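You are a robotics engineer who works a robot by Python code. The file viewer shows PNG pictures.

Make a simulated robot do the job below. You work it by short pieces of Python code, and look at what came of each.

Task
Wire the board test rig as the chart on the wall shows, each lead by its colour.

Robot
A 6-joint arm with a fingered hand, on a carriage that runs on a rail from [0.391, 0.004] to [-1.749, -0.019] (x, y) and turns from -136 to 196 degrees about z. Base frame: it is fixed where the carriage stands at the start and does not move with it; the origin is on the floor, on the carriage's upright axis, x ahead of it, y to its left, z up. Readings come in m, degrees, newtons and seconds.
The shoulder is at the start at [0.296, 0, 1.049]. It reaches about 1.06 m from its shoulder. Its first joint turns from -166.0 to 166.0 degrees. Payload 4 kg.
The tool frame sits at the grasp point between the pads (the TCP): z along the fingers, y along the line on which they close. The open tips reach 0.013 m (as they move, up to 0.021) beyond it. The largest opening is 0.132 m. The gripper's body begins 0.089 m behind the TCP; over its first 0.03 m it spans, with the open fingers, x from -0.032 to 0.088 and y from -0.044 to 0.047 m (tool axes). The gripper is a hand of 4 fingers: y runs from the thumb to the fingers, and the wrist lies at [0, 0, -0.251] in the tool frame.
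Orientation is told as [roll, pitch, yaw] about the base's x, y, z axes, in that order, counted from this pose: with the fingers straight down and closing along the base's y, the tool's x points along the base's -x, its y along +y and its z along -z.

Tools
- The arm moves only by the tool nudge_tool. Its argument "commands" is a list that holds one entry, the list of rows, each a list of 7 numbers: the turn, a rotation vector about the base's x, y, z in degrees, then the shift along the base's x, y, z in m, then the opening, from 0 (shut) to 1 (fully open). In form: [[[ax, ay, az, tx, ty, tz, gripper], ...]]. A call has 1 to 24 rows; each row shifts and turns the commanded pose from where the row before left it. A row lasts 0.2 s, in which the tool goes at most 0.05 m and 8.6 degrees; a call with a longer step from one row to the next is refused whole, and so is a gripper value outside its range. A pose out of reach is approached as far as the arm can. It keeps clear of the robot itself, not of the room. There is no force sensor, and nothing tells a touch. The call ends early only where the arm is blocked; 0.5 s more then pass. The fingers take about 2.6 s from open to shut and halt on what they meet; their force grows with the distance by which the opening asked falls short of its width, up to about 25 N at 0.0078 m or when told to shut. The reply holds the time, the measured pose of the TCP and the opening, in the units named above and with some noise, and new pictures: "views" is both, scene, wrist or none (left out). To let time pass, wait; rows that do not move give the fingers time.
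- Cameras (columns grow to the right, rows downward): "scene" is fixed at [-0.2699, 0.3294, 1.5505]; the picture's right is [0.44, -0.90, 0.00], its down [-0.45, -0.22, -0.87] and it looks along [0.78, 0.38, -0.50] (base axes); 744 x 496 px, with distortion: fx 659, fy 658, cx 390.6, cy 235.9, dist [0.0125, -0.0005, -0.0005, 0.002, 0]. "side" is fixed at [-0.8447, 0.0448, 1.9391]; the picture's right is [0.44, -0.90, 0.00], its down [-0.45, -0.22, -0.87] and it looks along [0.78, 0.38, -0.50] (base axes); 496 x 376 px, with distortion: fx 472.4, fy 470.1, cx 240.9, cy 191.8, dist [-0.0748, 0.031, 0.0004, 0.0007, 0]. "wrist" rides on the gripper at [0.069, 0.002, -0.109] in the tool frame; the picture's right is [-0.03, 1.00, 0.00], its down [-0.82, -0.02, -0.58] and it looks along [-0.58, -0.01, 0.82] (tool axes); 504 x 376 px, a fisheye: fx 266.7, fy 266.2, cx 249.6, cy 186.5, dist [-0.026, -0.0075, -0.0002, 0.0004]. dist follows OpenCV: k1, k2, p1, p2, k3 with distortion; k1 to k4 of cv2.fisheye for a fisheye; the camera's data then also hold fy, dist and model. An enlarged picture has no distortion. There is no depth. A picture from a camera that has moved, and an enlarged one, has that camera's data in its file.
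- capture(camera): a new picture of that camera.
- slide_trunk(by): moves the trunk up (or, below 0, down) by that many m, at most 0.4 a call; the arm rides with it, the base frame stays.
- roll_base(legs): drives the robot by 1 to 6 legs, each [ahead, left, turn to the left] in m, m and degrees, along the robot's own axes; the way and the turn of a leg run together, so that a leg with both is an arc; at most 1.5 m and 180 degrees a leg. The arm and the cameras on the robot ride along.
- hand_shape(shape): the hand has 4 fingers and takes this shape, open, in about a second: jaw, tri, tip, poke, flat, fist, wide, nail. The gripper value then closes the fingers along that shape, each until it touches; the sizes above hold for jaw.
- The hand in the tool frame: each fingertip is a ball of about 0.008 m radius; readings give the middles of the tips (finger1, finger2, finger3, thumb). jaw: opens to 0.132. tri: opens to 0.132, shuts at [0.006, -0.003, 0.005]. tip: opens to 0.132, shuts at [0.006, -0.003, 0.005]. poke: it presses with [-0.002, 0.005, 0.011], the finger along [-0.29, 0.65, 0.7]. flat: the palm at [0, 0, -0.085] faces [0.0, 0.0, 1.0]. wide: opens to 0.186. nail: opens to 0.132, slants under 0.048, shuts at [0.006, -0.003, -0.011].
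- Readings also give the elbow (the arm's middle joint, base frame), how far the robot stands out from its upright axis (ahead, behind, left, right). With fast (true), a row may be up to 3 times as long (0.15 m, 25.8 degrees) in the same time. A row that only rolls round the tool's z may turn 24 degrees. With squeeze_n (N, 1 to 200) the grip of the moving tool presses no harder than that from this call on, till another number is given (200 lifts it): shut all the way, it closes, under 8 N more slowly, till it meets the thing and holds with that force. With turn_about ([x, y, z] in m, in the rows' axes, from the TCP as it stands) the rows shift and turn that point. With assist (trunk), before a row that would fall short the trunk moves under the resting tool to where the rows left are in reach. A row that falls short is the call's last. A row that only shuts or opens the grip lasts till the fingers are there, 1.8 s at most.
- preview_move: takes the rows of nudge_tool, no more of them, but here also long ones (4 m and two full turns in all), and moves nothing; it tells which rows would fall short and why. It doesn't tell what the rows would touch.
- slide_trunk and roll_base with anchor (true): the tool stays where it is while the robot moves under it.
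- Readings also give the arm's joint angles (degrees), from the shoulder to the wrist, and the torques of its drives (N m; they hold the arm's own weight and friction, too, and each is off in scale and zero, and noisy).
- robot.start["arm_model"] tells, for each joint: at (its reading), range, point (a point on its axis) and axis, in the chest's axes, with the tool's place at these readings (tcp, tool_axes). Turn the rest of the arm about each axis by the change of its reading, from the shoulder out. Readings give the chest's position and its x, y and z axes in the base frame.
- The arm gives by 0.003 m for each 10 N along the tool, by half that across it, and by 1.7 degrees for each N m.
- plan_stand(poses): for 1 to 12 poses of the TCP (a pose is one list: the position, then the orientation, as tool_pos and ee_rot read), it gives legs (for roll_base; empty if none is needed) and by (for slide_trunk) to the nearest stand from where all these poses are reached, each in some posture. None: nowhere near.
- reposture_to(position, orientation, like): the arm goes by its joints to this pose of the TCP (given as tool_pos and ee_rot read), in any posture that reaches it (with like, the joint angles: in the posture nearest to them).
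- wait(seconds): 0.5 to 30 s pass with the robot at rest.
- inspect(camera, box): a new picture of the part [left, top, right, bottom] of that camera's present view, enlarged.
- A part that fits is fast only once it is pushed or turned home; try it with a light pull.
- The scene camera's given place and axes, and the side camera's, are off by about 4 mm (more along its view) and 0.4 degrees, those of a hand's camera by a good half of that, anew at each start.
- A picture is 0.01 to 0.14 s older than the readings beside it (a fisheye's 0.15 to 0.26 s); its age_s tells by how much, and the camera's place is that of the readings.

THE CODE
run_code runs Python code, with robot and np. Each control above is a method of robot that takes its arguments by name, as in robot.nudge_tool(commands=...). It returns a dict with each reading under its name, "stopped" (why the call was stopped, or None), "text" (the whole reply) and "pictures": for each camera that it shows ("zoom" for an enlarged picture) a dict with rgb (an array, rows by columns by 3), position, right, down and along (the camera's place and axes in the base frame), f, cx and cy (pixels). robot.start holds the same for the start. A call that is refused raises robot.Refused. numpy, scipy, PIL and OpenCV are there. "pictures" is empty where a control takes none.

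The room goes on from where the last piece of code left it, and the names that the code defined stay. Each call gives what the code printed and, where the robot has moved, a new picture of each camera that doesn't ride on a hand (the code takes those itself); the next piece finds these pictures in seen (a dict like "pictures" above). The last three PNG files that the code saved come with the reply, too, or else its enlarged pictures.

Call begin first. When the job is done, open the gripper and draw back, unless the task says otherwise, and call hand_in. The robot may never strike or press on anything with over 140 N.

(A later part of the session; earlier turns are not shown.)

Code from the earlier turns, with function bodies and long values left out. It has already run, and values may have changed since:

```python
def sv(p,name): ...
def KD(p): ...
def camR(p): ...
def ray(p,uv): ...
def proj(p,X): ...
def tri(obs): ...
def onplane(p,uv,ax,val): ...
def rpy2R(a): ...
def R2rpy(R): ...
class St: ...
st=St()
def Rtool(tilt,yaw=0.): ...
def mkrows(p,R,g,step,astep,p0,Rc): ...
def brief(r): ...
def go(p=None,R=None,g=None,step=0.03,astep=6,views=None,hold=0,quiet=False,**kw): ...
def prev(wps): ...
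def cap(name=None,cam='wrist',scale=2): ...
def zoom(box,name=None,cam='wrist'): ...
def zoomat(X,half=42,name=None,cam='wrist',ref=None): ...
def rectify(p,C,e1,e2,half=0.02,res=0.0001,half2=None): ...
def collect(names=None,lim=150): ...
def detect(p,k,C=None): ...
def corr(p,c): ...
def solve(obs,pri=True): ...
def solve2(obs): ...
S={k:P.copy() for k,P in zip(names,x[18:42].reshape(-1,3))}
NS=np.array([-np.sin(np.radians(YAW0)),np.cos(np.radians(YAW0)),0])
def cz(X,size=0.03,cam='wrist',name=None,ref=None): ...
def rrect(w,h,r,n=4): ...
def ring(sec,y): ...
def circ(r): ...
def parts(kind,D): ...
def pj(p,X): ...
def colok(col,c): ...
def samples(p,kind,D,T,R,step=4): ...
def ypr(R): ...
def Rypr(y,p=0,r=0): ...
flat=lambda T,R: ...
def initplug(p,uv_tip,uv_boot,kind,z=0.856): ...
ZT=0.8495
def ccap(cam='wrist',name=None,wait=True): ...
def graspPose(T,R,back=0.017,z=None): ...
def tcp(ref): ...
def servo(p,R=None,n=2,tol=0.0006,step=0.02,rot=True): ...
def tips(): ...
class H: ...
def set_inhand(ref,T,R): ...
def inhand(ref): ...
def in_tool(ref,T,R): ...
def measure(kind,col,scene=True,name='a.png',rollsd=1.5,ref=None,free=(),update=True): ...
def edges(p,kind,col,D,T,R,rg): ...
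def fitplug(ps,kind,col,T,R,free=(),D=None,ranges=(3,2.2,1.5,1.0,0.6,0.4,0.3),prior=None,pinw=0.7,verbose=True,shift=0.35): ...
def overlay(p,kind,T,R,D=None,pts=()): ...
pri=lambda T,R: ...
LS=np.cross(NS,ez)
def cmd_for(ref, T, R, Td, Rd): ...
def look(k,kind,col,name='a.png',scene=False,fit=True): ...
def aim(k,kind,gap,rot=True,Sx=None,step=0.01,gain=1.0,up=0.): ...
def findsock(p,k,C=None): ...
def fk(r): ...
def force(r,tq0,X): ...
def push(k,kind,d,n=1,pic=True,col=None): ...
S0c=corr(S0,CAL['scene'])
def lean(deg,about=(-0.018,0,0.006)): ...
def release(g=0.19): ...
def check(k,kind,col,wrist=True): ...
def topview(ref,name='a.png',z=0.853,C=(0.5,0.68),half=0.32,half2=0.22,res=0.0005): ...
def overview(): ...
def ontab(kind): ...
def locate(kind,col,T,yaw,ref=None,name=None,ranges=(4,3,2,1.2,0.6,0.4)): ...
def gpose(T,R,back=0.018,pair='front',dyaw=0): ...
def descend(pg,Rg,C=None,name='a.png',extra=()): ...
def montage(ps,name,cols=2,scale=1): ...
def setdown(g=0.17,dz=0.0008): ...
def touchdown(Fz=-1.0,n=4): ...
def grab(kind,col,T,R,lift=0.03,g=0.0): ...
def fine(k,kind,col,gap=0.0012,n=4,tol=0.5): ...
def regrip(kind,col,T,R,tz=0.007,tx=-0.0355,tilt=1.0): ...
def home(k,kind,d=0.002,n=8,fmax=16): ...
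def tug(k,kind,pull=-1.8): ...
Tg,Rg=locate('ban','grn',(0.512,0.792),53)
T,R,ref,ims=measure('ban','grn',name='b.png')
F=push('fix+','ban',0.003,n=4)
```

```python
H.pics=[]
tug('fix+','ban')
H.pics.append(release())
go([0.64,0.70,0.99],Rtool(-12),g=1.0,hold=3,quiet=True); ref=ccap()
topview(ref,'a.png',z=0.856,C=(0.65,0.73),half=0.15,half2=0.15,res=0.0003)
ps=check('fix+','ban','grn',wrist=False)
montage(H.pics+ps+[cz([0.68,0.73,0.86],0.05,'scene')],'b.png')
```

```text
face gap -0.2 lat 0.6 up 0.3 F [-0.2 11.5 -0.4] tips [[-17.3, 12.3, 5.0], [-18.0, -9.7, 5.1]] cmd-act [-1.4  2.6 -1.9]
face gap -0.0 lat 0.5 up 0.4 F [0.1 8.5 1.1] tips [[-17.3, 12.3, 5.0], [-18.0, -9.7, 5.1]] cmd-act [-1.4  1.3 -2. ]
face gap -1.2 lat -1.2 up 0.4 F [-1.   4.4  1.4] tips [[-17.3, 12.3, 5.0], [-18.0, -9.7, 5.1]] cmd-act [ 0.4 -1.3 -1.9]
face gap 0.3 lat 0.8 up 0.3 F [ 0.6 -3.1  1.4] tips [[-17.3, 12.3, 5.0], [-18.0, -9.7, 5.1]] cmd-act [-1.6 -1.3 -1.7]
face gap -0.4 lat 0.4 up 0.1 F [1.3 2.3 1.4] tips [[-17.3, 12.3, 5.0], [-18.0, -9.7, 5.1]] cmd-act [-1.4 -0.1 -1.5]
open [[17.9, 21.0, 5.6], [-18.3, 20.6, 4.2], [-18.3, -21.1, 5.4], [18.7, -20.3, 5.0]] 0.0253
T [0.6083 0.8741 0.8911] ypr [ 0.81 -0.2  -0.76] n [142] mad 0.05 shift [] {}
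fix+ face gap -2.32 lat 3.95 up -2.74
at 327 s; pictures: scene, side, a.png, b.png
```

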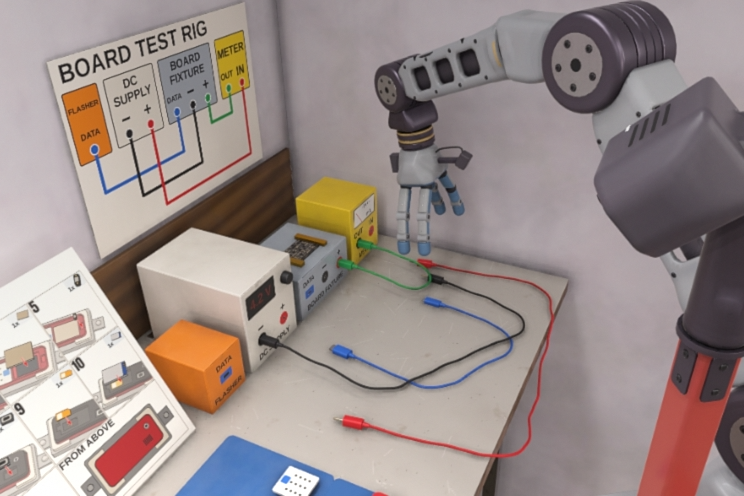

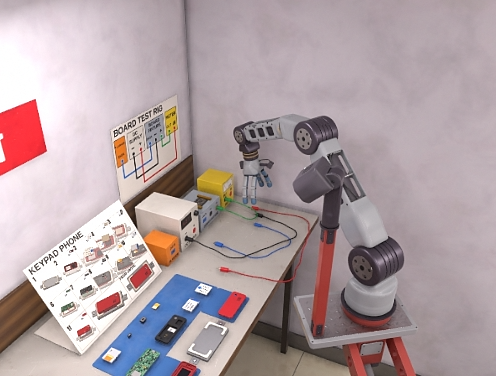

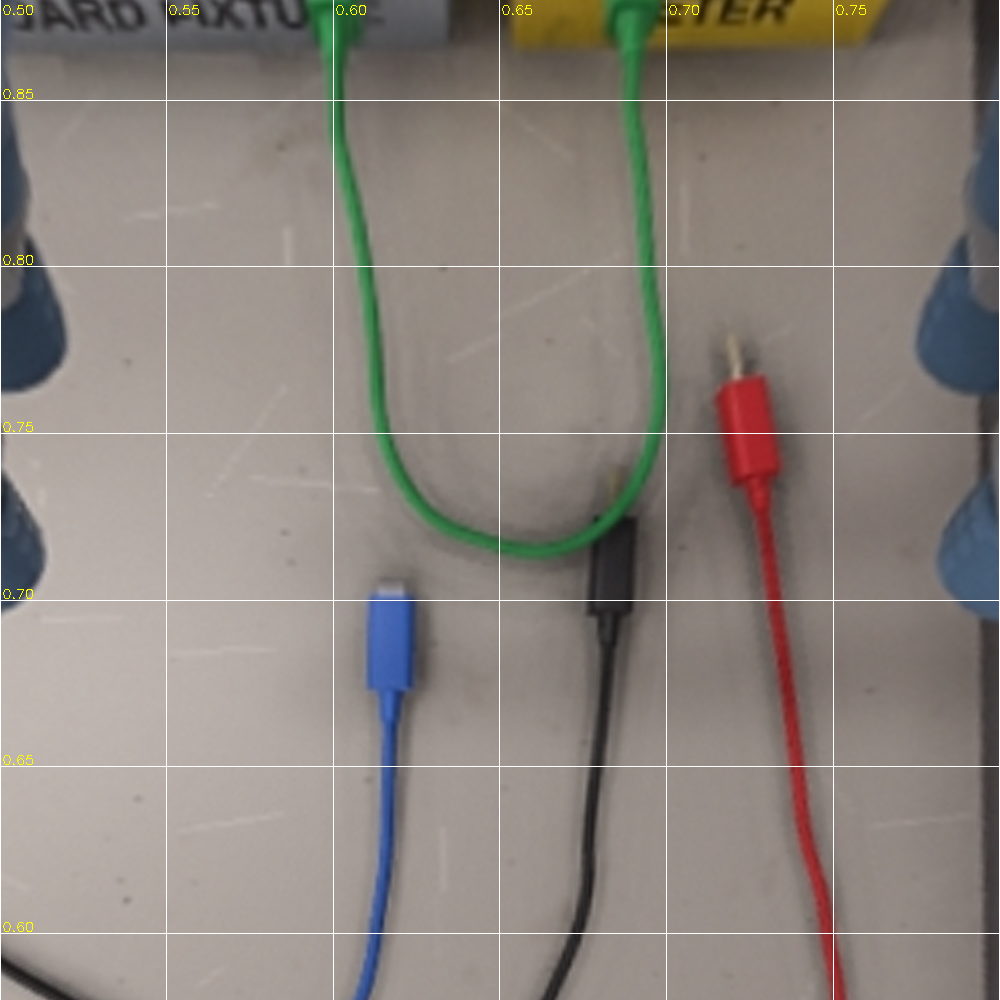

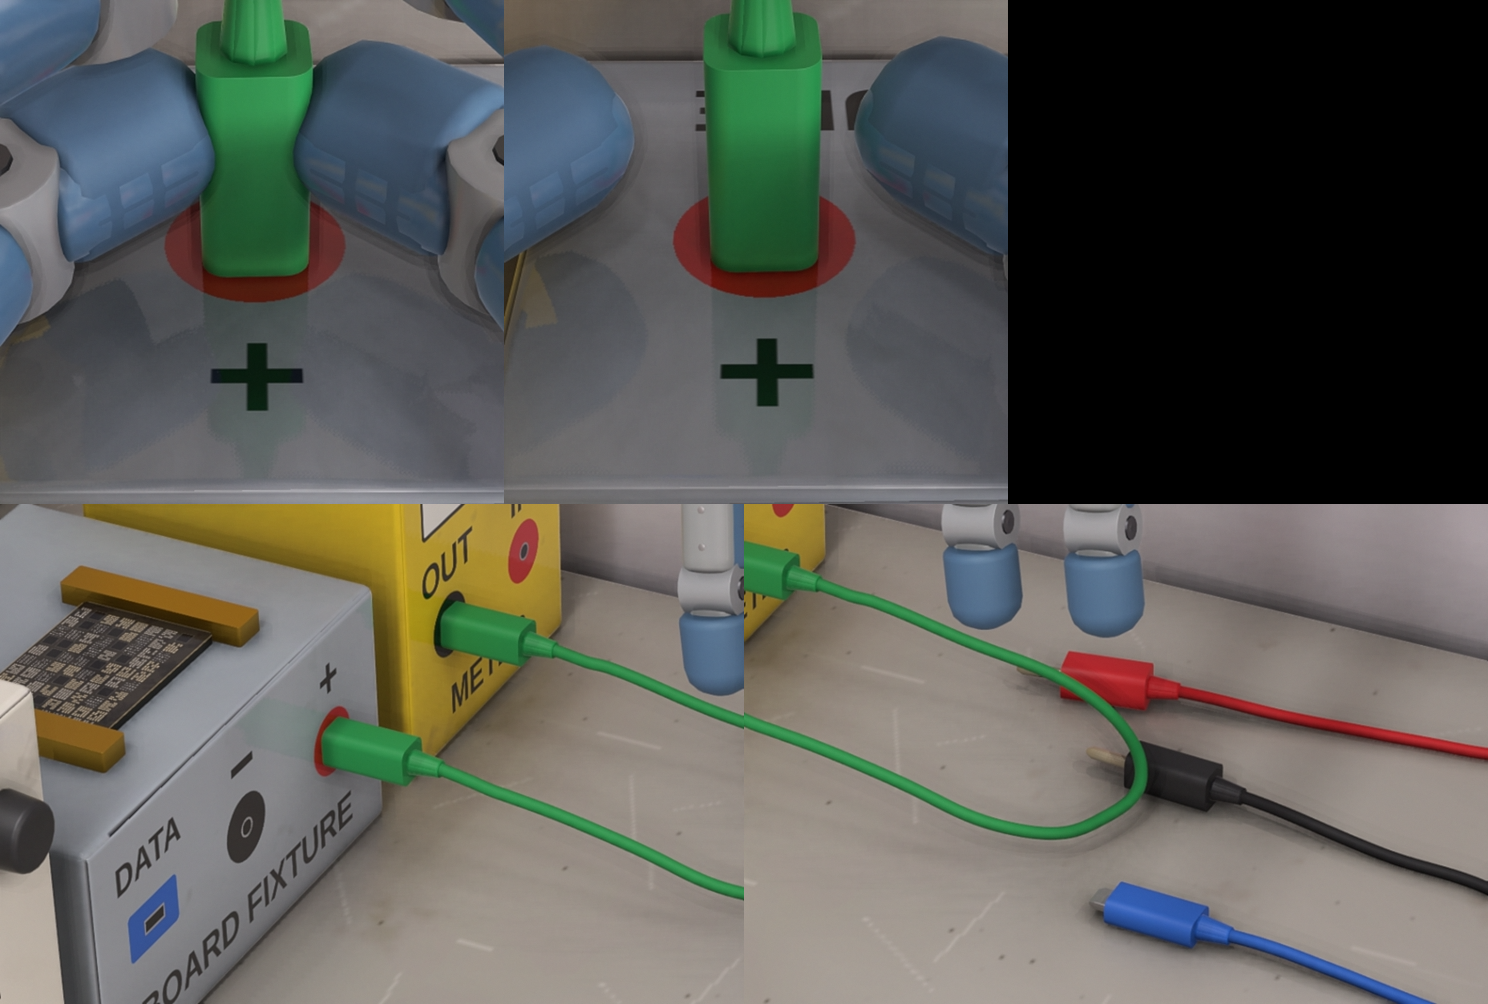

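```python
go([0.44,0.73,0.96],Rtool(0,-4),quiet=True)
r=robot.hand_shape(shape='nail'); st.g=1.0
go(g=0.23,hold=3,quiet=True)
go([0.426,0.745,0.915],Rtool(0,-4.7))
Ta,Ra=locate('A','blu',(0.4288,0.7782),-4.7)
print(tips())
pg,Rg_=gpose(Ta,Ra,0.016); pg[2]=0.8495+0.0135
servo(pg+[0,0,0.012],Rg_,n=1); H.tqd=np.array(st.last['joint torques'])
for i in range(14):
    go(st.p+[0,0,-0.002],quiet=True); ref=ccap(); F=force(st.last,H.tqd,tcp(ref)[0]); print(tcp(ref)[0],F)
    if F[2]<-1.2: break
z=cz(Ta-0.02*Ra[:,1],0.05,ref=ref); s=cz(Ta-0.02*Ra[:,1],0.03,'scene'); montage([z,s,H.loc],'a.png')
```

```text
t 333.9 pos [0.4256, 0.7499, 0.9144] err [-0.4  4.9 -0.6] rot [-0.2, 0.1, 85.3] w 0.0308 tq [1.2, -22.84, -0.65, -8.42, 0.1, -0.16, -0.17] 
T [0.4293 0.781  0.8545] ypr [-5.19  0.    0.  ] n [231] mad 0.031 shift [] {}
[[17.9, 23.5, -11.2], [-18.3, 23.0, -11.6], [-17.8, -22.9, -10.2], [19.1, -22.9, -11.5]]
tcp [0.4283 0.7442 0.8754] err mm [ 2.8 -3.   0.4] rpy [ 0.16 -0.19 84.5 ] tq [0.72, -23.25, -0.82, -8.25, 0.02, -0.09, -0.11]
[0.4278 0.7442 0.8737] [-0.   0.1 -0.5]
[0.4271 0.7448 0.872 ] [-0.  -0.  -0.2]
[0.4278 0.7441 0.8694] [ 0.   0.  -0.2]
[0.4282 0.7444 0.8677] [-0. -0.  0.]
[0.427  0.7441 0.8675] [ 0.  -0.1 -0.2]
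[0.4283 0.7437 0.8629] [ 0.  -0.1  0. ]
[0.4274 0.7431 0.8611] [-0.  -0.1 -0.1]
[0.4259 0.7446 0.8585] [ 0.1 -0.1 -0.1]
[0.4278 0.7433 0.8565] [ 0.   0.  -0.2]
[0.4267 0.743  0.8548] [-0.1  0.  -0.1]
[0.4277 0.743  0.8517] [ 0.  -0.  -0.4]
[0.426  0.7437 0.8511] [ 0.  -0.1 -0.1]
[0.4271 0.7444 0.8491] [ 0.  -0.1 -0.1]
[0.4271 0.7423 0.8468] [-0.1 -0.1 -0.2]
at 350 s; pictures: scene, side, a.png
```

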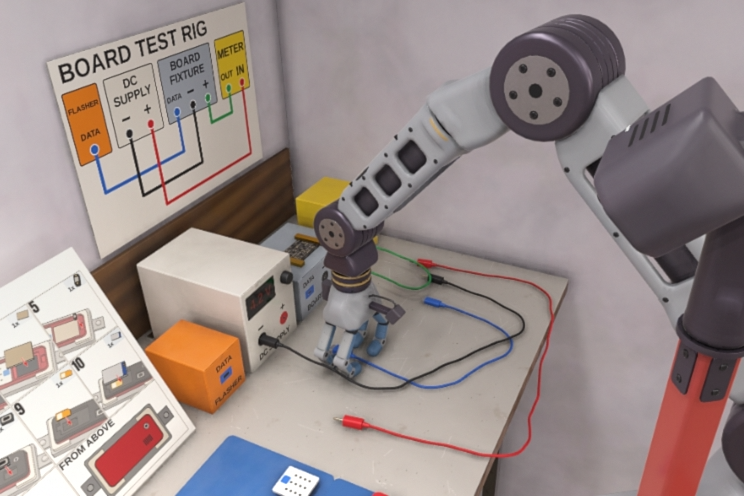

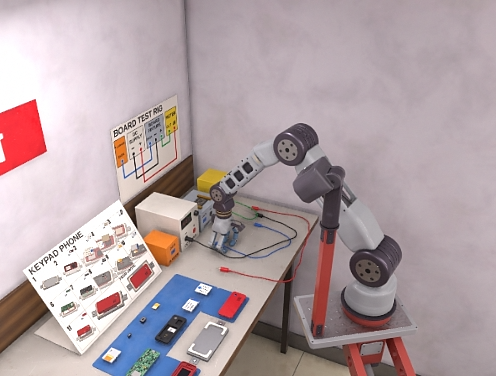

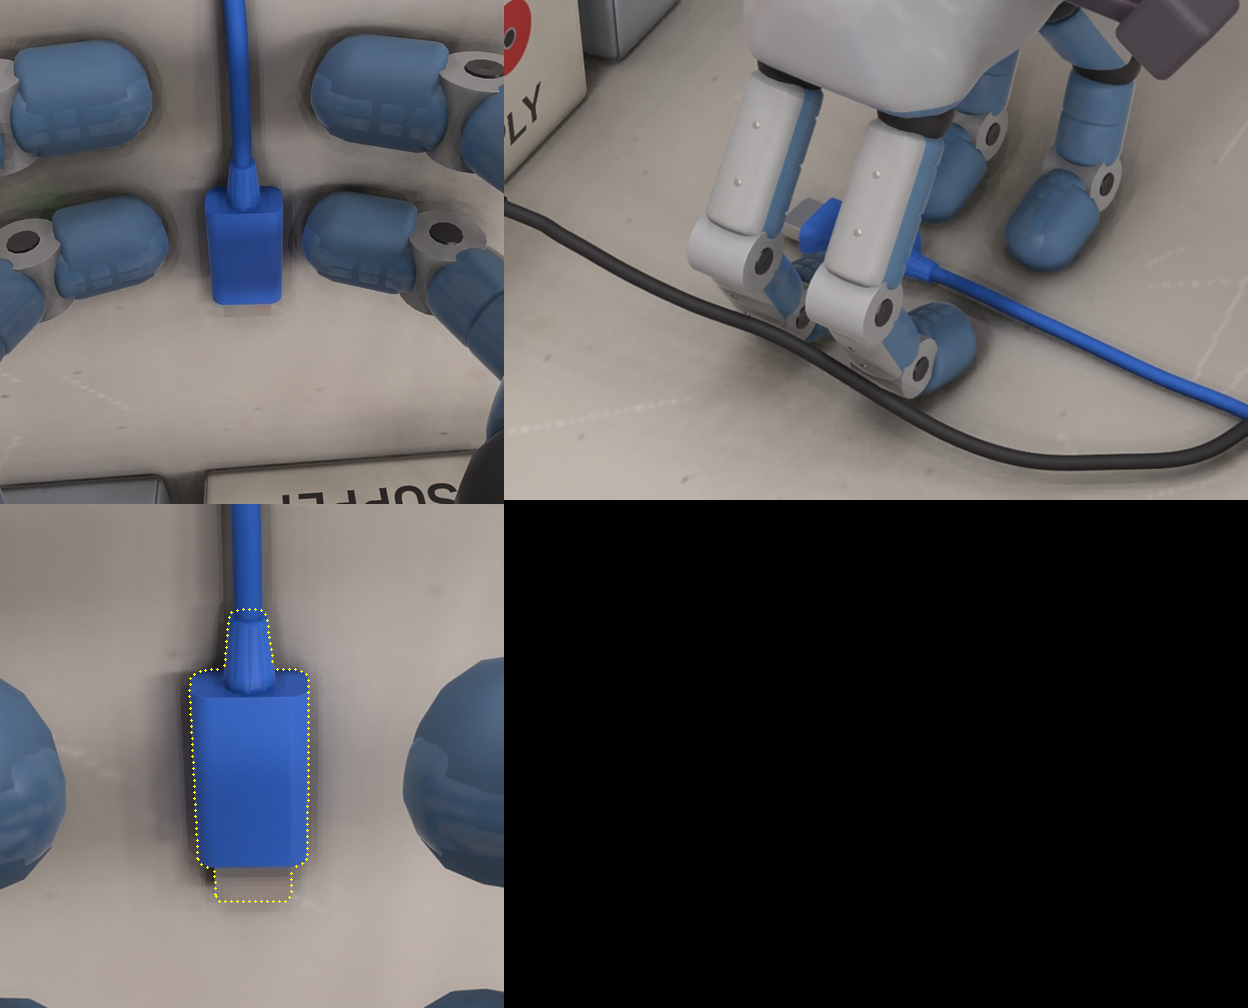

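```python
go(st.p+[-0.002,0.0015,0],quiet=True)
touchdown(Fz=-1.5,n=10)
ref=ccap(); z=cz(Ta-0.02*Ra[:,1],0.05,ref=ref); s=cz(Ta-0.02*Ra[:,1],0.03,'scene'); montage([z,s],'a.png'); print(tips(),st.p)
```

```text
z 0.8469 [-0.1 -0.1 -0.3]
 z 0.8465 [-0.  -0.  -2.2]
[[17.9, 23.5, -11.2], [-18.3, 23.0, -11.6], [-17.8, -22.9, -10.2], [19.1, -22.9, -11.5]] [0.4241 0.7429 0.8451]
at 353 s; pictures: scene, side, a.png
```

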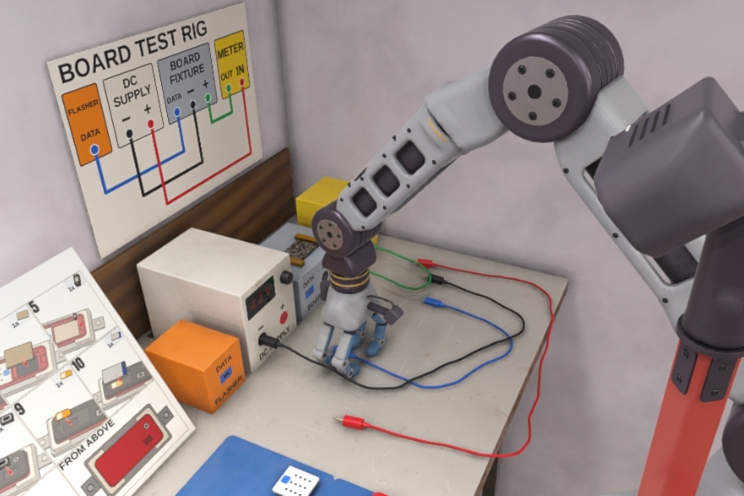

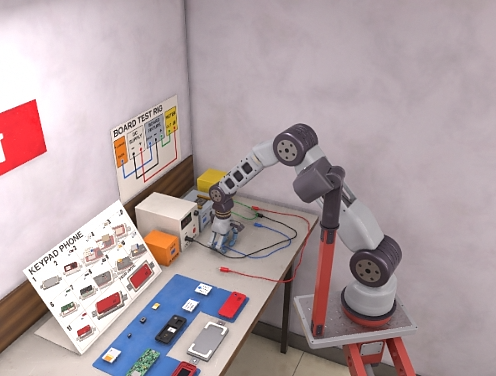

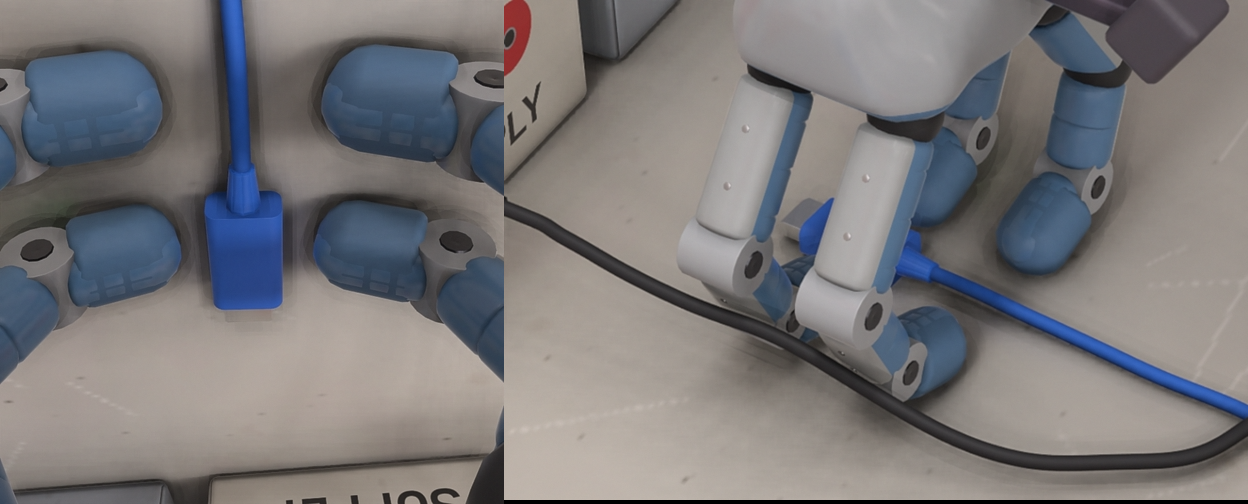

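```python
go(quiet=True,squeeze_n=8)
ref=ccap(); set_inhand(ref,Ta,Ra); T,R,_,_=measure('A','blu',scene=False,name=None,ref=ref)
T,R=grab('A','blu',T,R,lift=0.016)
```

```text
T [0.431  0.7796 0.8532] ypr [-5.37 -0.34 -0.11] n [208] mad 0.039 shift [] {}
in tool [-35.62  -2.06  -6.06] [ 0.17 -0.5  -0.2 ] tips [[17.9, 23.5, -11.2], [-18.3, 23.0, -11.6], [-17.8, -22.9, -10.2], [19.7, -23.4, -10.6]]
closed [[17.9, 5.5, -10.8], [-18.3, 13.4, -11.1], [-18.5, -14.5, -12.3], [18.3, -10.1, -10.8]]
T [0.4302 0.7803 0.8703] ypr [-0.71 -0.7  -0.09] n [154] mad 0.033 shift [] {}
in tool [-35.4   -0.79  -6.  ] [ 4.76 -0.93 -0.21] tips [[17.9, 5.5, -10.8], [-18.3, 13.4, -11.1], [-18.9, -14.9, -11.3], [18.3, -10.1, -10.8]]
at 358 s; pictures: scene, side, a.png
```

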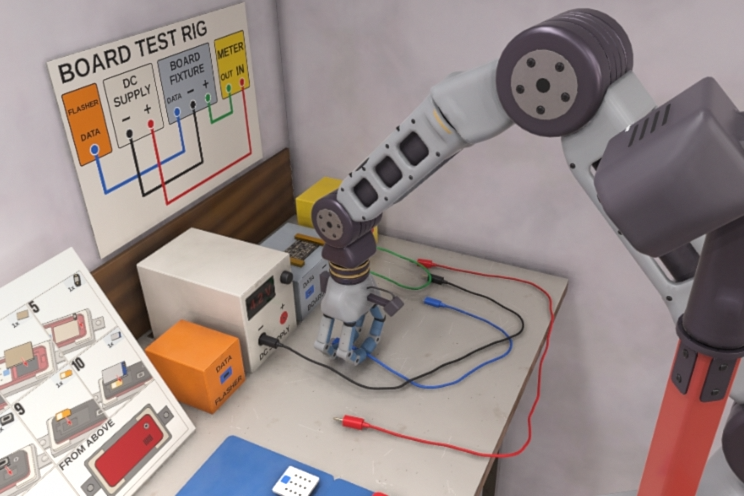

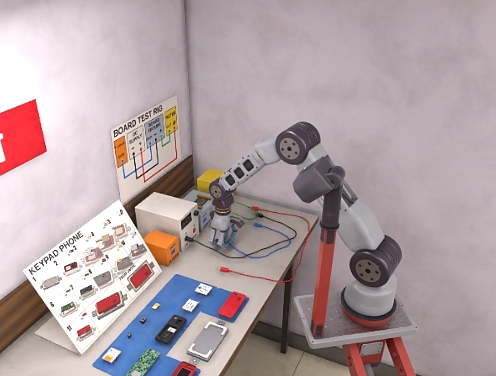

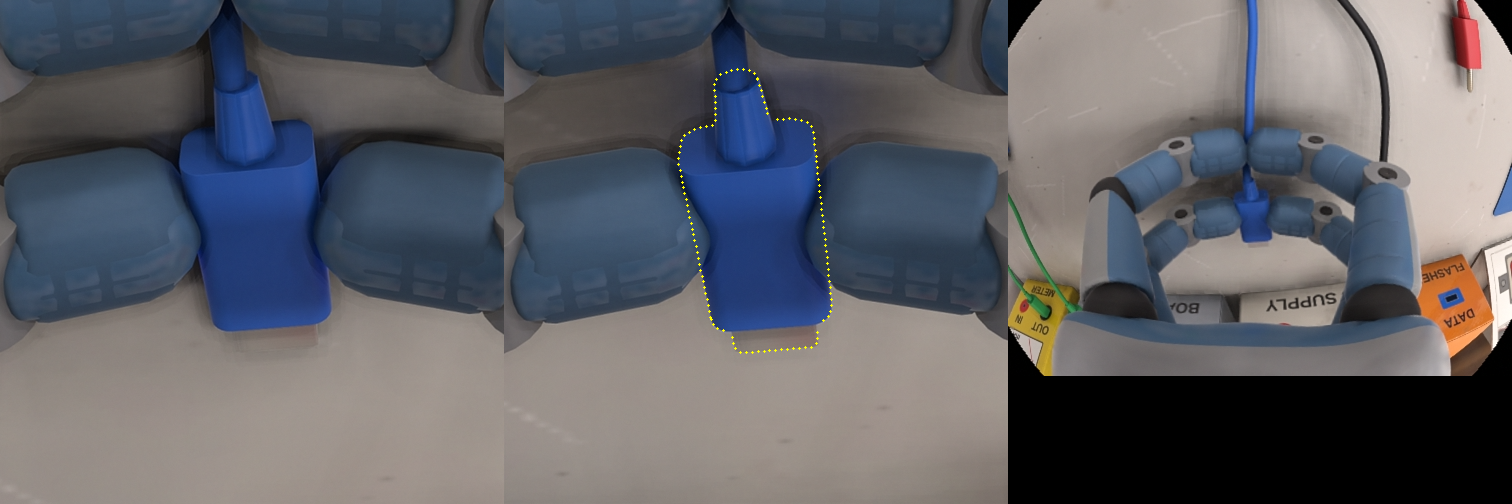

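```python
c0=onplane(S0c,(196,430),2,ZT); print('board corner',c0, 'top',onplane(S0c,(72,248),0,c0[0]))
go(st.p+[0,0,0.03],step=0.008,quiet=True)
go([0.36,0.745,0.895],Rtool(0,10),step=0.01,astep=3,quiet=True)
go([0.30,0.765,0.89],Rtool(0,35),step=0.01,astep=3)
T,R,ref,ims=measure('A','blu',name=None,rollsd=4); montage(ims+[ref],'a.png')
```

```text
board corner [0.1989 0.8704 0.8495] top [0.1989 1.0237 1.1079]
t 363.5 pos [0.2991, 0.7677, 0.8892] err [-0.9  2.7 -0.8] rot [-0.2, 0.0, 124.7] w 0.005 tq [0.74, -23.21, -0.67, -8.93, 0.08, -0.11, -0.09] 
T [0.2794 0.7963 0.8959] ypr [39.29 -0.72 -0.67] n [155, 118] mad 0.055 shift [[0.17, 0.18, 0.26]] {}
in tool [-35.55  -0.82  -5.85] [ 4.65 -0.74 -0.45] tips [[17.9, 5.5, -10.8], [-18.3, 13.4, -11.1], [-18.9, -14.9, -11.3], [18.3, -10.1, -10.8]]
at 364 s; pictures: scene, side, a.png
```

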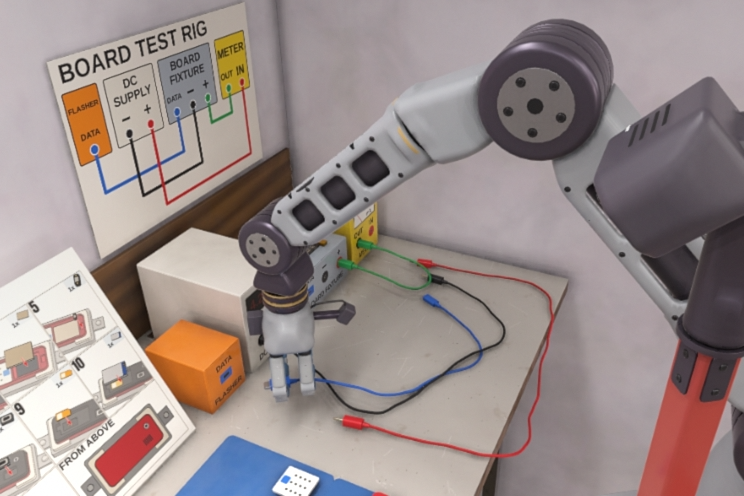

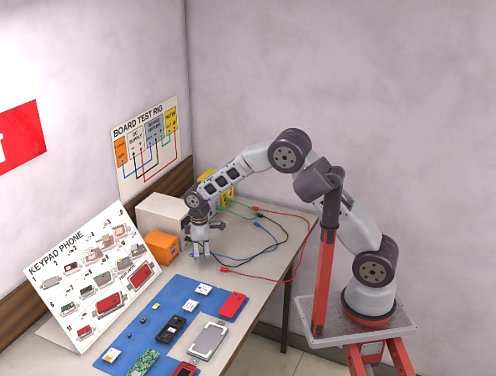

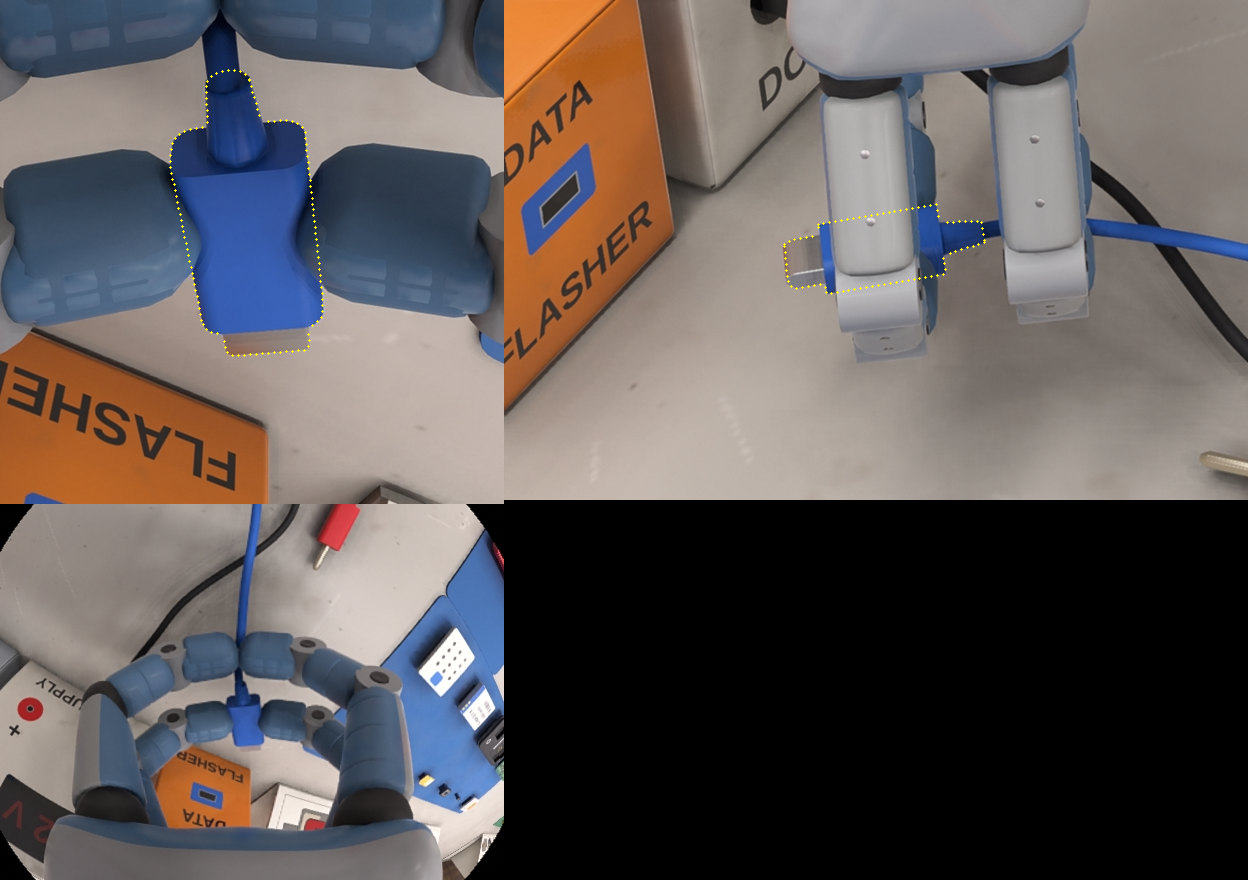

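```python
def approach(k,kind,col,gaps=(0.012,0.008,0.005,0.0035,0.0022),first=True):
    if first:
        aim(k,kind,0.02,Sx=S[k]); look(k,kind,col,name=None)
        aim(k,kind,0.014); look(k,kind,col,name=None)
    H.offs=[H.e/1000-st.p]; ims=[]
    for g in gaps:
        w=np.array([0.8**i for i in range(len(H.offs))][::-1]); off=(np.array(H.offs)*w[:,None]).sum(0)/w.sum()
        go(-g*NS-off,step=0.004,quiet=True); look(k,kind,col,name=None); H.offs.append(H.e/1000-st.p); ims+=H.ims
    w=np.array([0.8**i for i in range(len(H.offs))][::-1]); off=(np.array(H.offs)*w[:,None]).sum(0)/w.sum()
    H.est=(st.p+off)*1000; print('filtered lat,ax,up',round(H.est@LS,2),round(H.est@NS,2),round(H.est[2],2))
    montage(ims[-2:],'a.png',scale=1.5)
H.ref=ref; H.T,H.Rw=T,R
approach('flD','A','blu')
```

```text
tip-socket lat 2.21 ax -20.19 up 0.05 | ypr [0.4292 0.1    0.3   ] | sock [-1.21 -0.01  0.75] 68 0.47 | tool [-35.55  -0.82  -5.81] [ 4.69 -0.91 -0.33] | tq [0.9, -25.61, -0.74, -8.88, 0.02, -0.08, -0.16]
tip-socket lat -0.64 ax -12.12 up 0.44 | ypr [0.0892 2.26   0.11  ] | sock [0.17 0.   0.2 ] 68 0.42 | tool [-35.94  -0.76  -6.28] [ 4.91  1.73 -0.23] | tq [0.83, -25.98, -0.75, -8.86, 0.02, -0.09, -0.12]
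tip-socket lat -0.09 ax -13.22 up 1.65 | ypr [0.2092 5.27   0.34  ] | sock [-0.51 -0.01 -0.24] 68 0.44 | tool [-36.26  -0.85  -6.8 ] [4.93 4.68 0.05] | tq [0.77, -25.5, -0.78, -9.09, 0.01, -0.05, -0.11]
tip-socket lat 0.62 ax -9.26 up 1.12 | ypr [0.1792 4.96   0.56  ] | sock [0.21 0.   0.52] 58 0.11 | tool [-36.19  -0.82  -6.74] [4.92 4.35 0.26] | tq [0.81, -26.25, -0.73, -8.88, 0.02, -0.1, -0.11]
tip-socket lat -0.25 ax -4.50 up -0.13 | ypr [0.0992 4.66   0.62  ] | sock [-0.14 -0.    1.15] 61 0.61 | tool [-36.16  -0.79  -6.68] [4.93 4.06 0.31] | tq [0.79, -26.24, -0.7, -8.87, 0.01, -0.1, -0.12]
tip-socket lat 0.45 ax -5.08 up -0.05 | ypr [-0.1608  1.45    0.34  ] | sock [ 0.38  0.   -0.16] 65 0.55 | tool [-35.8   -0.92  -6.06] [ 4.56  0.93 -0.  ] | tq [0.88, -26.22, -0.79, -9.05, 0.02, -0.09, -0.13]
tip-socket lat -0.64 ax -2.18 up -2.57 | ypr [-0.0708  0.05    0.15  ] | sock [-0.27 -0.    1.21] 61 0.64 | tool [-35.63  -0.83  -5.77] [ 4.66 -0.55 -0.18] | tq [0.85, -26.25, -0.76, -9.07, 0.0, -0.09, -0.14]
filtered lat,ax,up -0.17 -2.19 -0.7
at 374 s; pictures: scene, side, a.png
```

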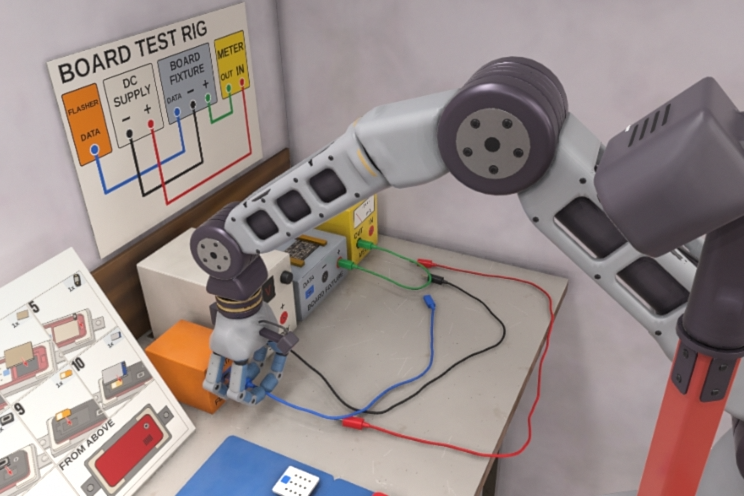

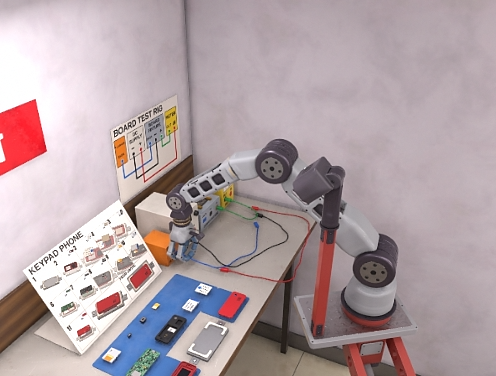

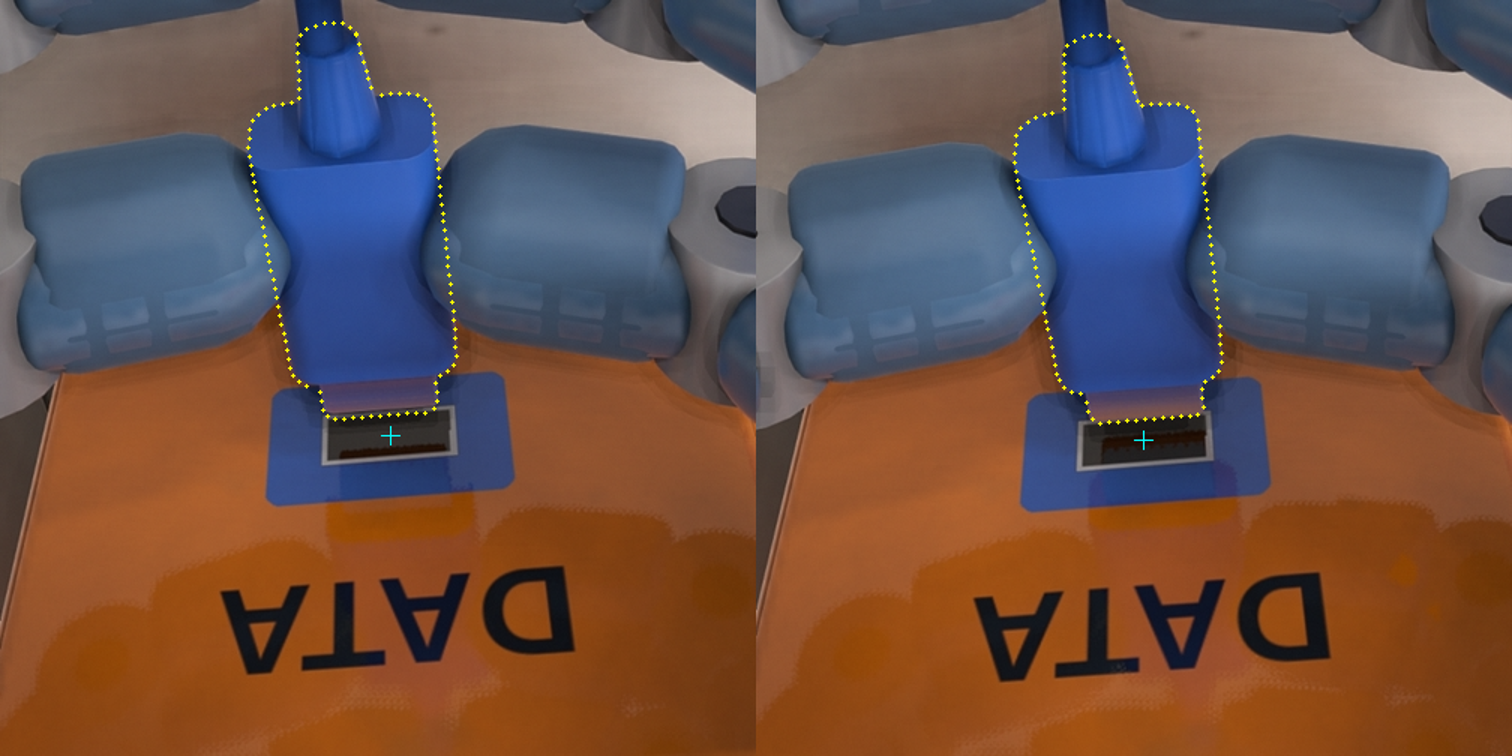

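```python
set_inhand(ref,T,R)
ims=[]
go(st.p+[0.0005,0,0.0015],quiet=True); look('flD','A','blu',name=None,fit=False); ims+=H.ims
go(st.p+0.0012*NS,quiet=True); look('flD','A','blu',name=None,fit=False); ims+=H.ims
zz=cz(S['flD'],0.01,ref=H.ref)
montage([ims[0][150:400,130:380],ims[1][150:400,130:380]],'a.png',scale=3)
```

```text
tip-socket lat 1.31 ax -2.89 up -1.73 | ypr [-0.1108 -0.15   -0.17  ] | sock [-0.58 -0.01  1.63] 60 -0.43 | tool [-35.55  -0.82  -5.85] [ 4.65 -0.74 -0.45] | tq [0.77, -26.06, -0.73, -9.07, 0.01, -0.09, -0.13]
tip-socket lat 0.85 ax -1.66 up -0.80 | ypr [-0.1208 -0.13   -0.04  ] | sock [-0.33 -0.    0.9 ] 47 0.48 | tool [-35.55  -0.82  -5.85] [ 4.65 -0.74 -0.45] | tq [0.82, -26.36, -0.73, -8.99, 0.01, -0.09, -0.13]
at 376 s; pictures: scene, side, a.png
```

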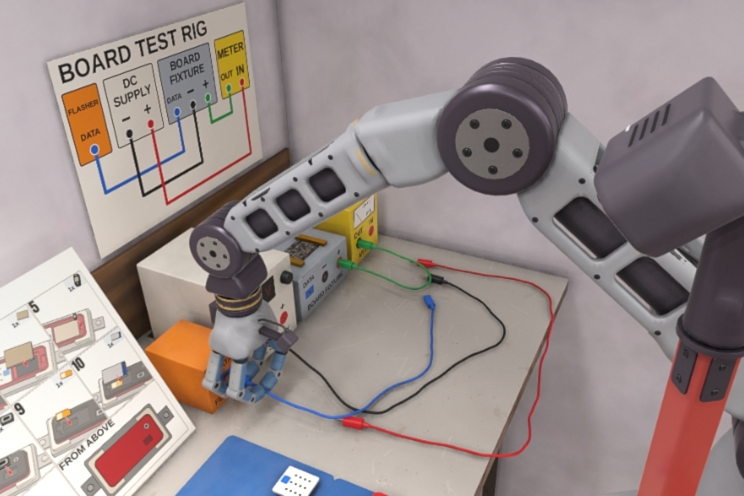

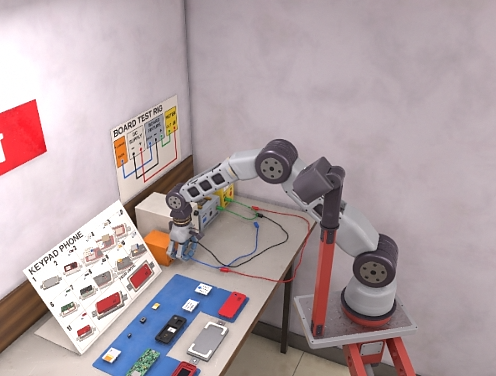

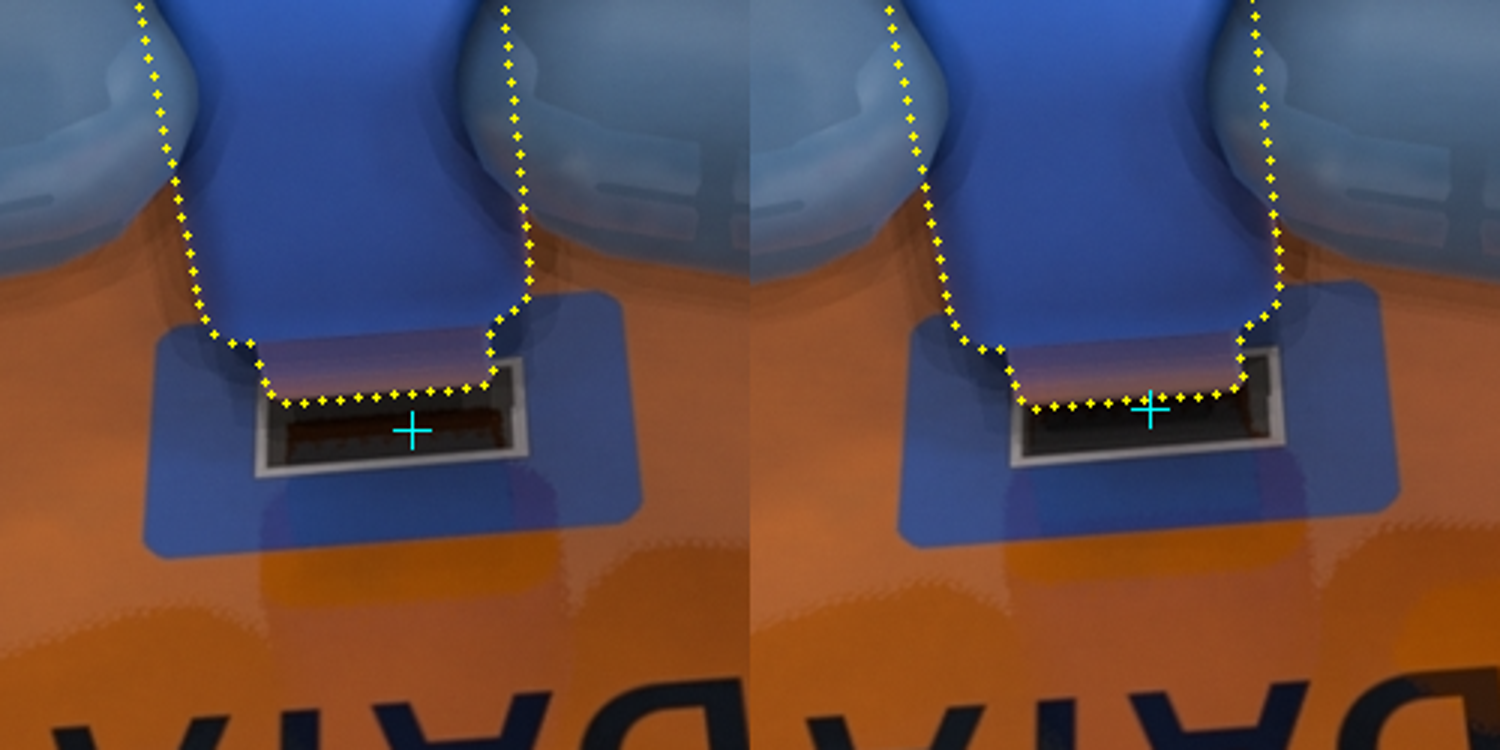

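```python
H.tq0=np.array(st.last['joint torques']); H.pics=[]; H.fmax=5
go(st.p+[-0.0005,0,0.0009],quiet=True,squeeze_n=14)
F=push('flD','A',0.0015,n=5)
montage(H.pics,'a.png',cols=3)
```

```text
face gap 8.2 lat 0.2 up 0.7 F [-0.3  0.7 -0.2] tips [[-17.2, 13.0, -12.6], [-18.0, -14.1, -11.4]] cmd-act [-1.2 -1.4 -0.2]
face gap 7.0 lat 0.2 up -0.8 F [ 1.   3.7 -0.1] tips [[-17.2, 13.0, -12.6], [-18.0, -14.1, -11.4]] cmd-act [-1.2 -1.   1.3]
face gap 6.2 lat -0.3 up 0.8 F [1.2 4.  0.2] tips [[-17.2, 13.0, -12.6], [-18.0, -14.1, -11.4]] cmd-act [-0.8 -0.4 -0.3]
face gap 4.8 lat -0.0 up 1.4 F [ 0.8  5.3 -0. ] tips [[-17.2, 13.0, -12.6], [-18.0, -14.1, -11.4]] cmd-act [-1.  -0.2 -0.9]
force limit
at 381 s; pictures: scene, side, a.png
```

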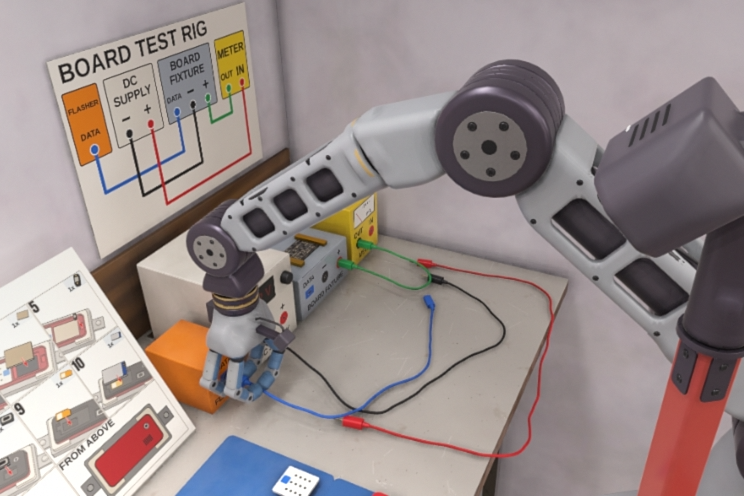

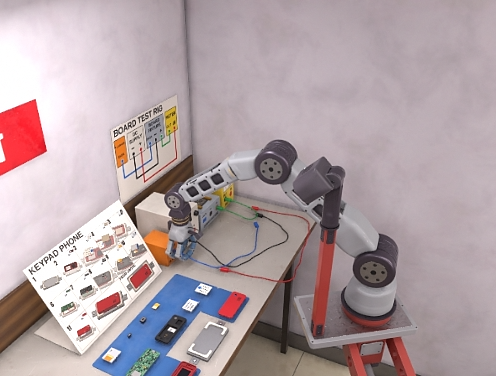

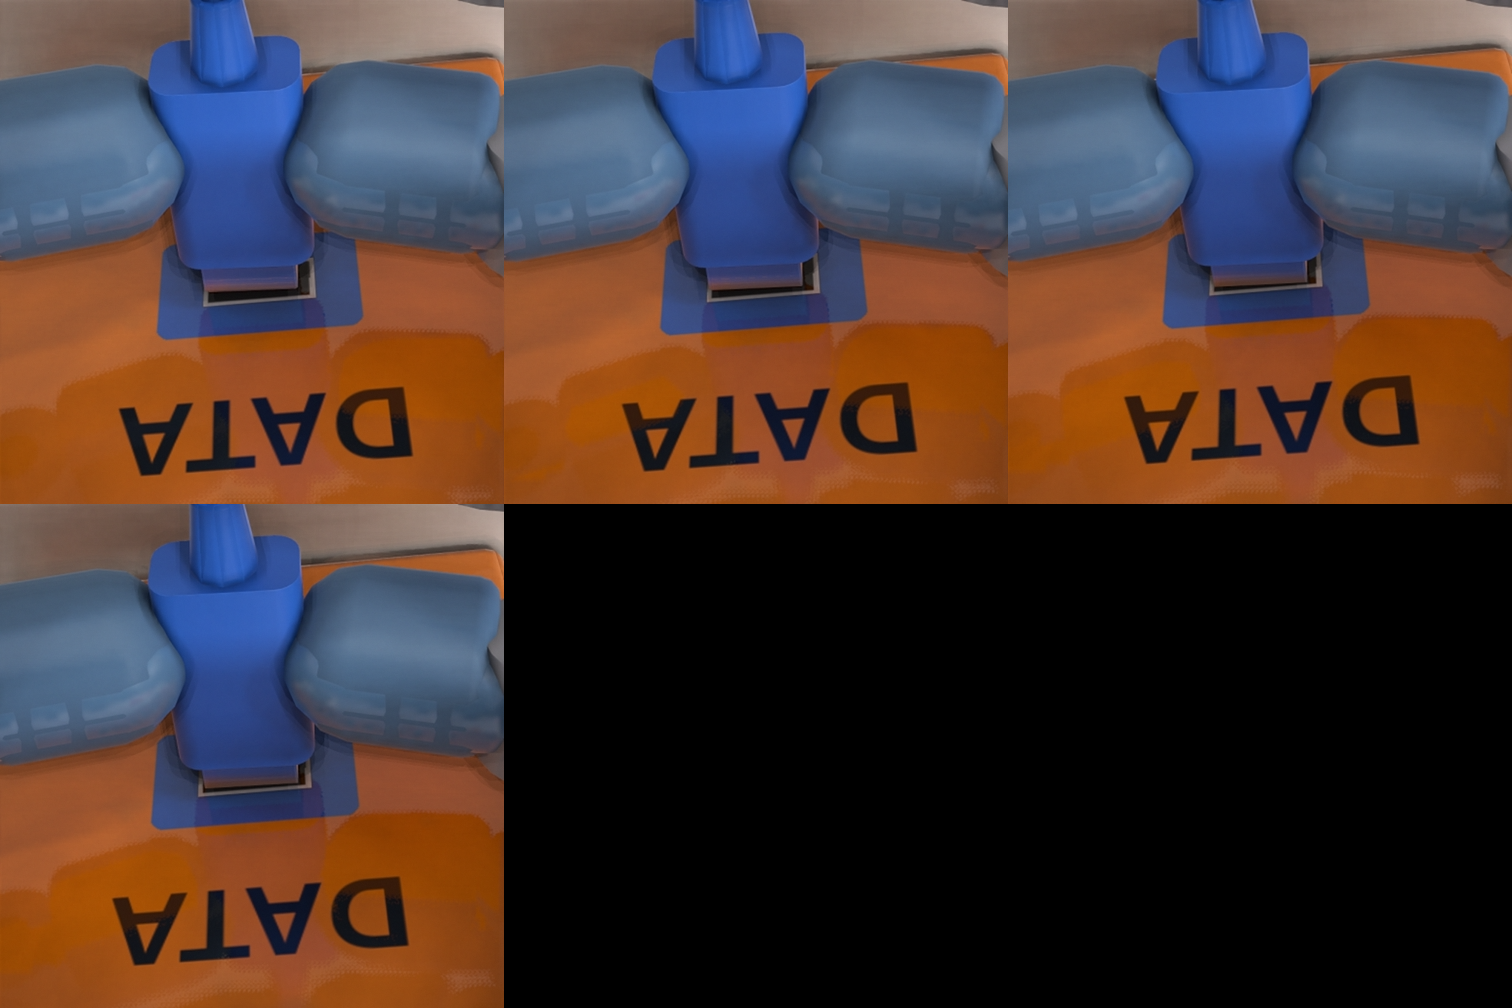

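```python
H.pics=[]
go(quiet=True,squeeze_n=20)
home('flD','A',d=0.0015,n=6,fmax=15)
montage(H.pics,'a.png',cols=3)
```

```text
face gap 4.4 lat -0.3 up 1.4 F [ 0.6  6.6 -0.2] tips [[-17.2, 13.0, -12.6], [-18.0, -14.1, -11.4]] cmd-act [-0.8  0.9 -0.8]
face gap 4.0 lat -0.8 up 0.3 F [ 1.1  7.8 -0.5] tips [[-17.2, 13.0, -12.6], [-18.0, -14.1, -11.4]] cmd-act [-0.4  2.   0.2]
face gap 3.6 lat -1.7 up 0.3 F [ 0.6  9.  -0.6] tips [[-17.2, 13.0, -12.6], [-18.0, -14.1, -11.4]] cmd-act [0.6 3.1 0.2]
face gap 2.8 lat 0.6 up -0.8 F [ 0.5 11.2 -0.1] tips [[-17.2, 13.0, -12.6], [-18.0, -14.1, -11.4]] cmd-act [-1.7  3.8  1.2]
face gap -0.1 lat -1.1 up 0.2 F [-0.3  8.6  1.1] tips [[-17.2, 13.0, -12.6], [-18.0, -14.1, -11.4]] cmd-act [0.1 2.4 0.2]
face gap -0.4 lat -1.0 up 0.2 F [ 0.6 10.5  0.9] tips [[-17.2, 13.0, -12.6], [-18.0, -14.1, -11.4]] cmd-act [-0.1  3.6  0.2]
at 388 s; pictures: scene, side, a.png
```

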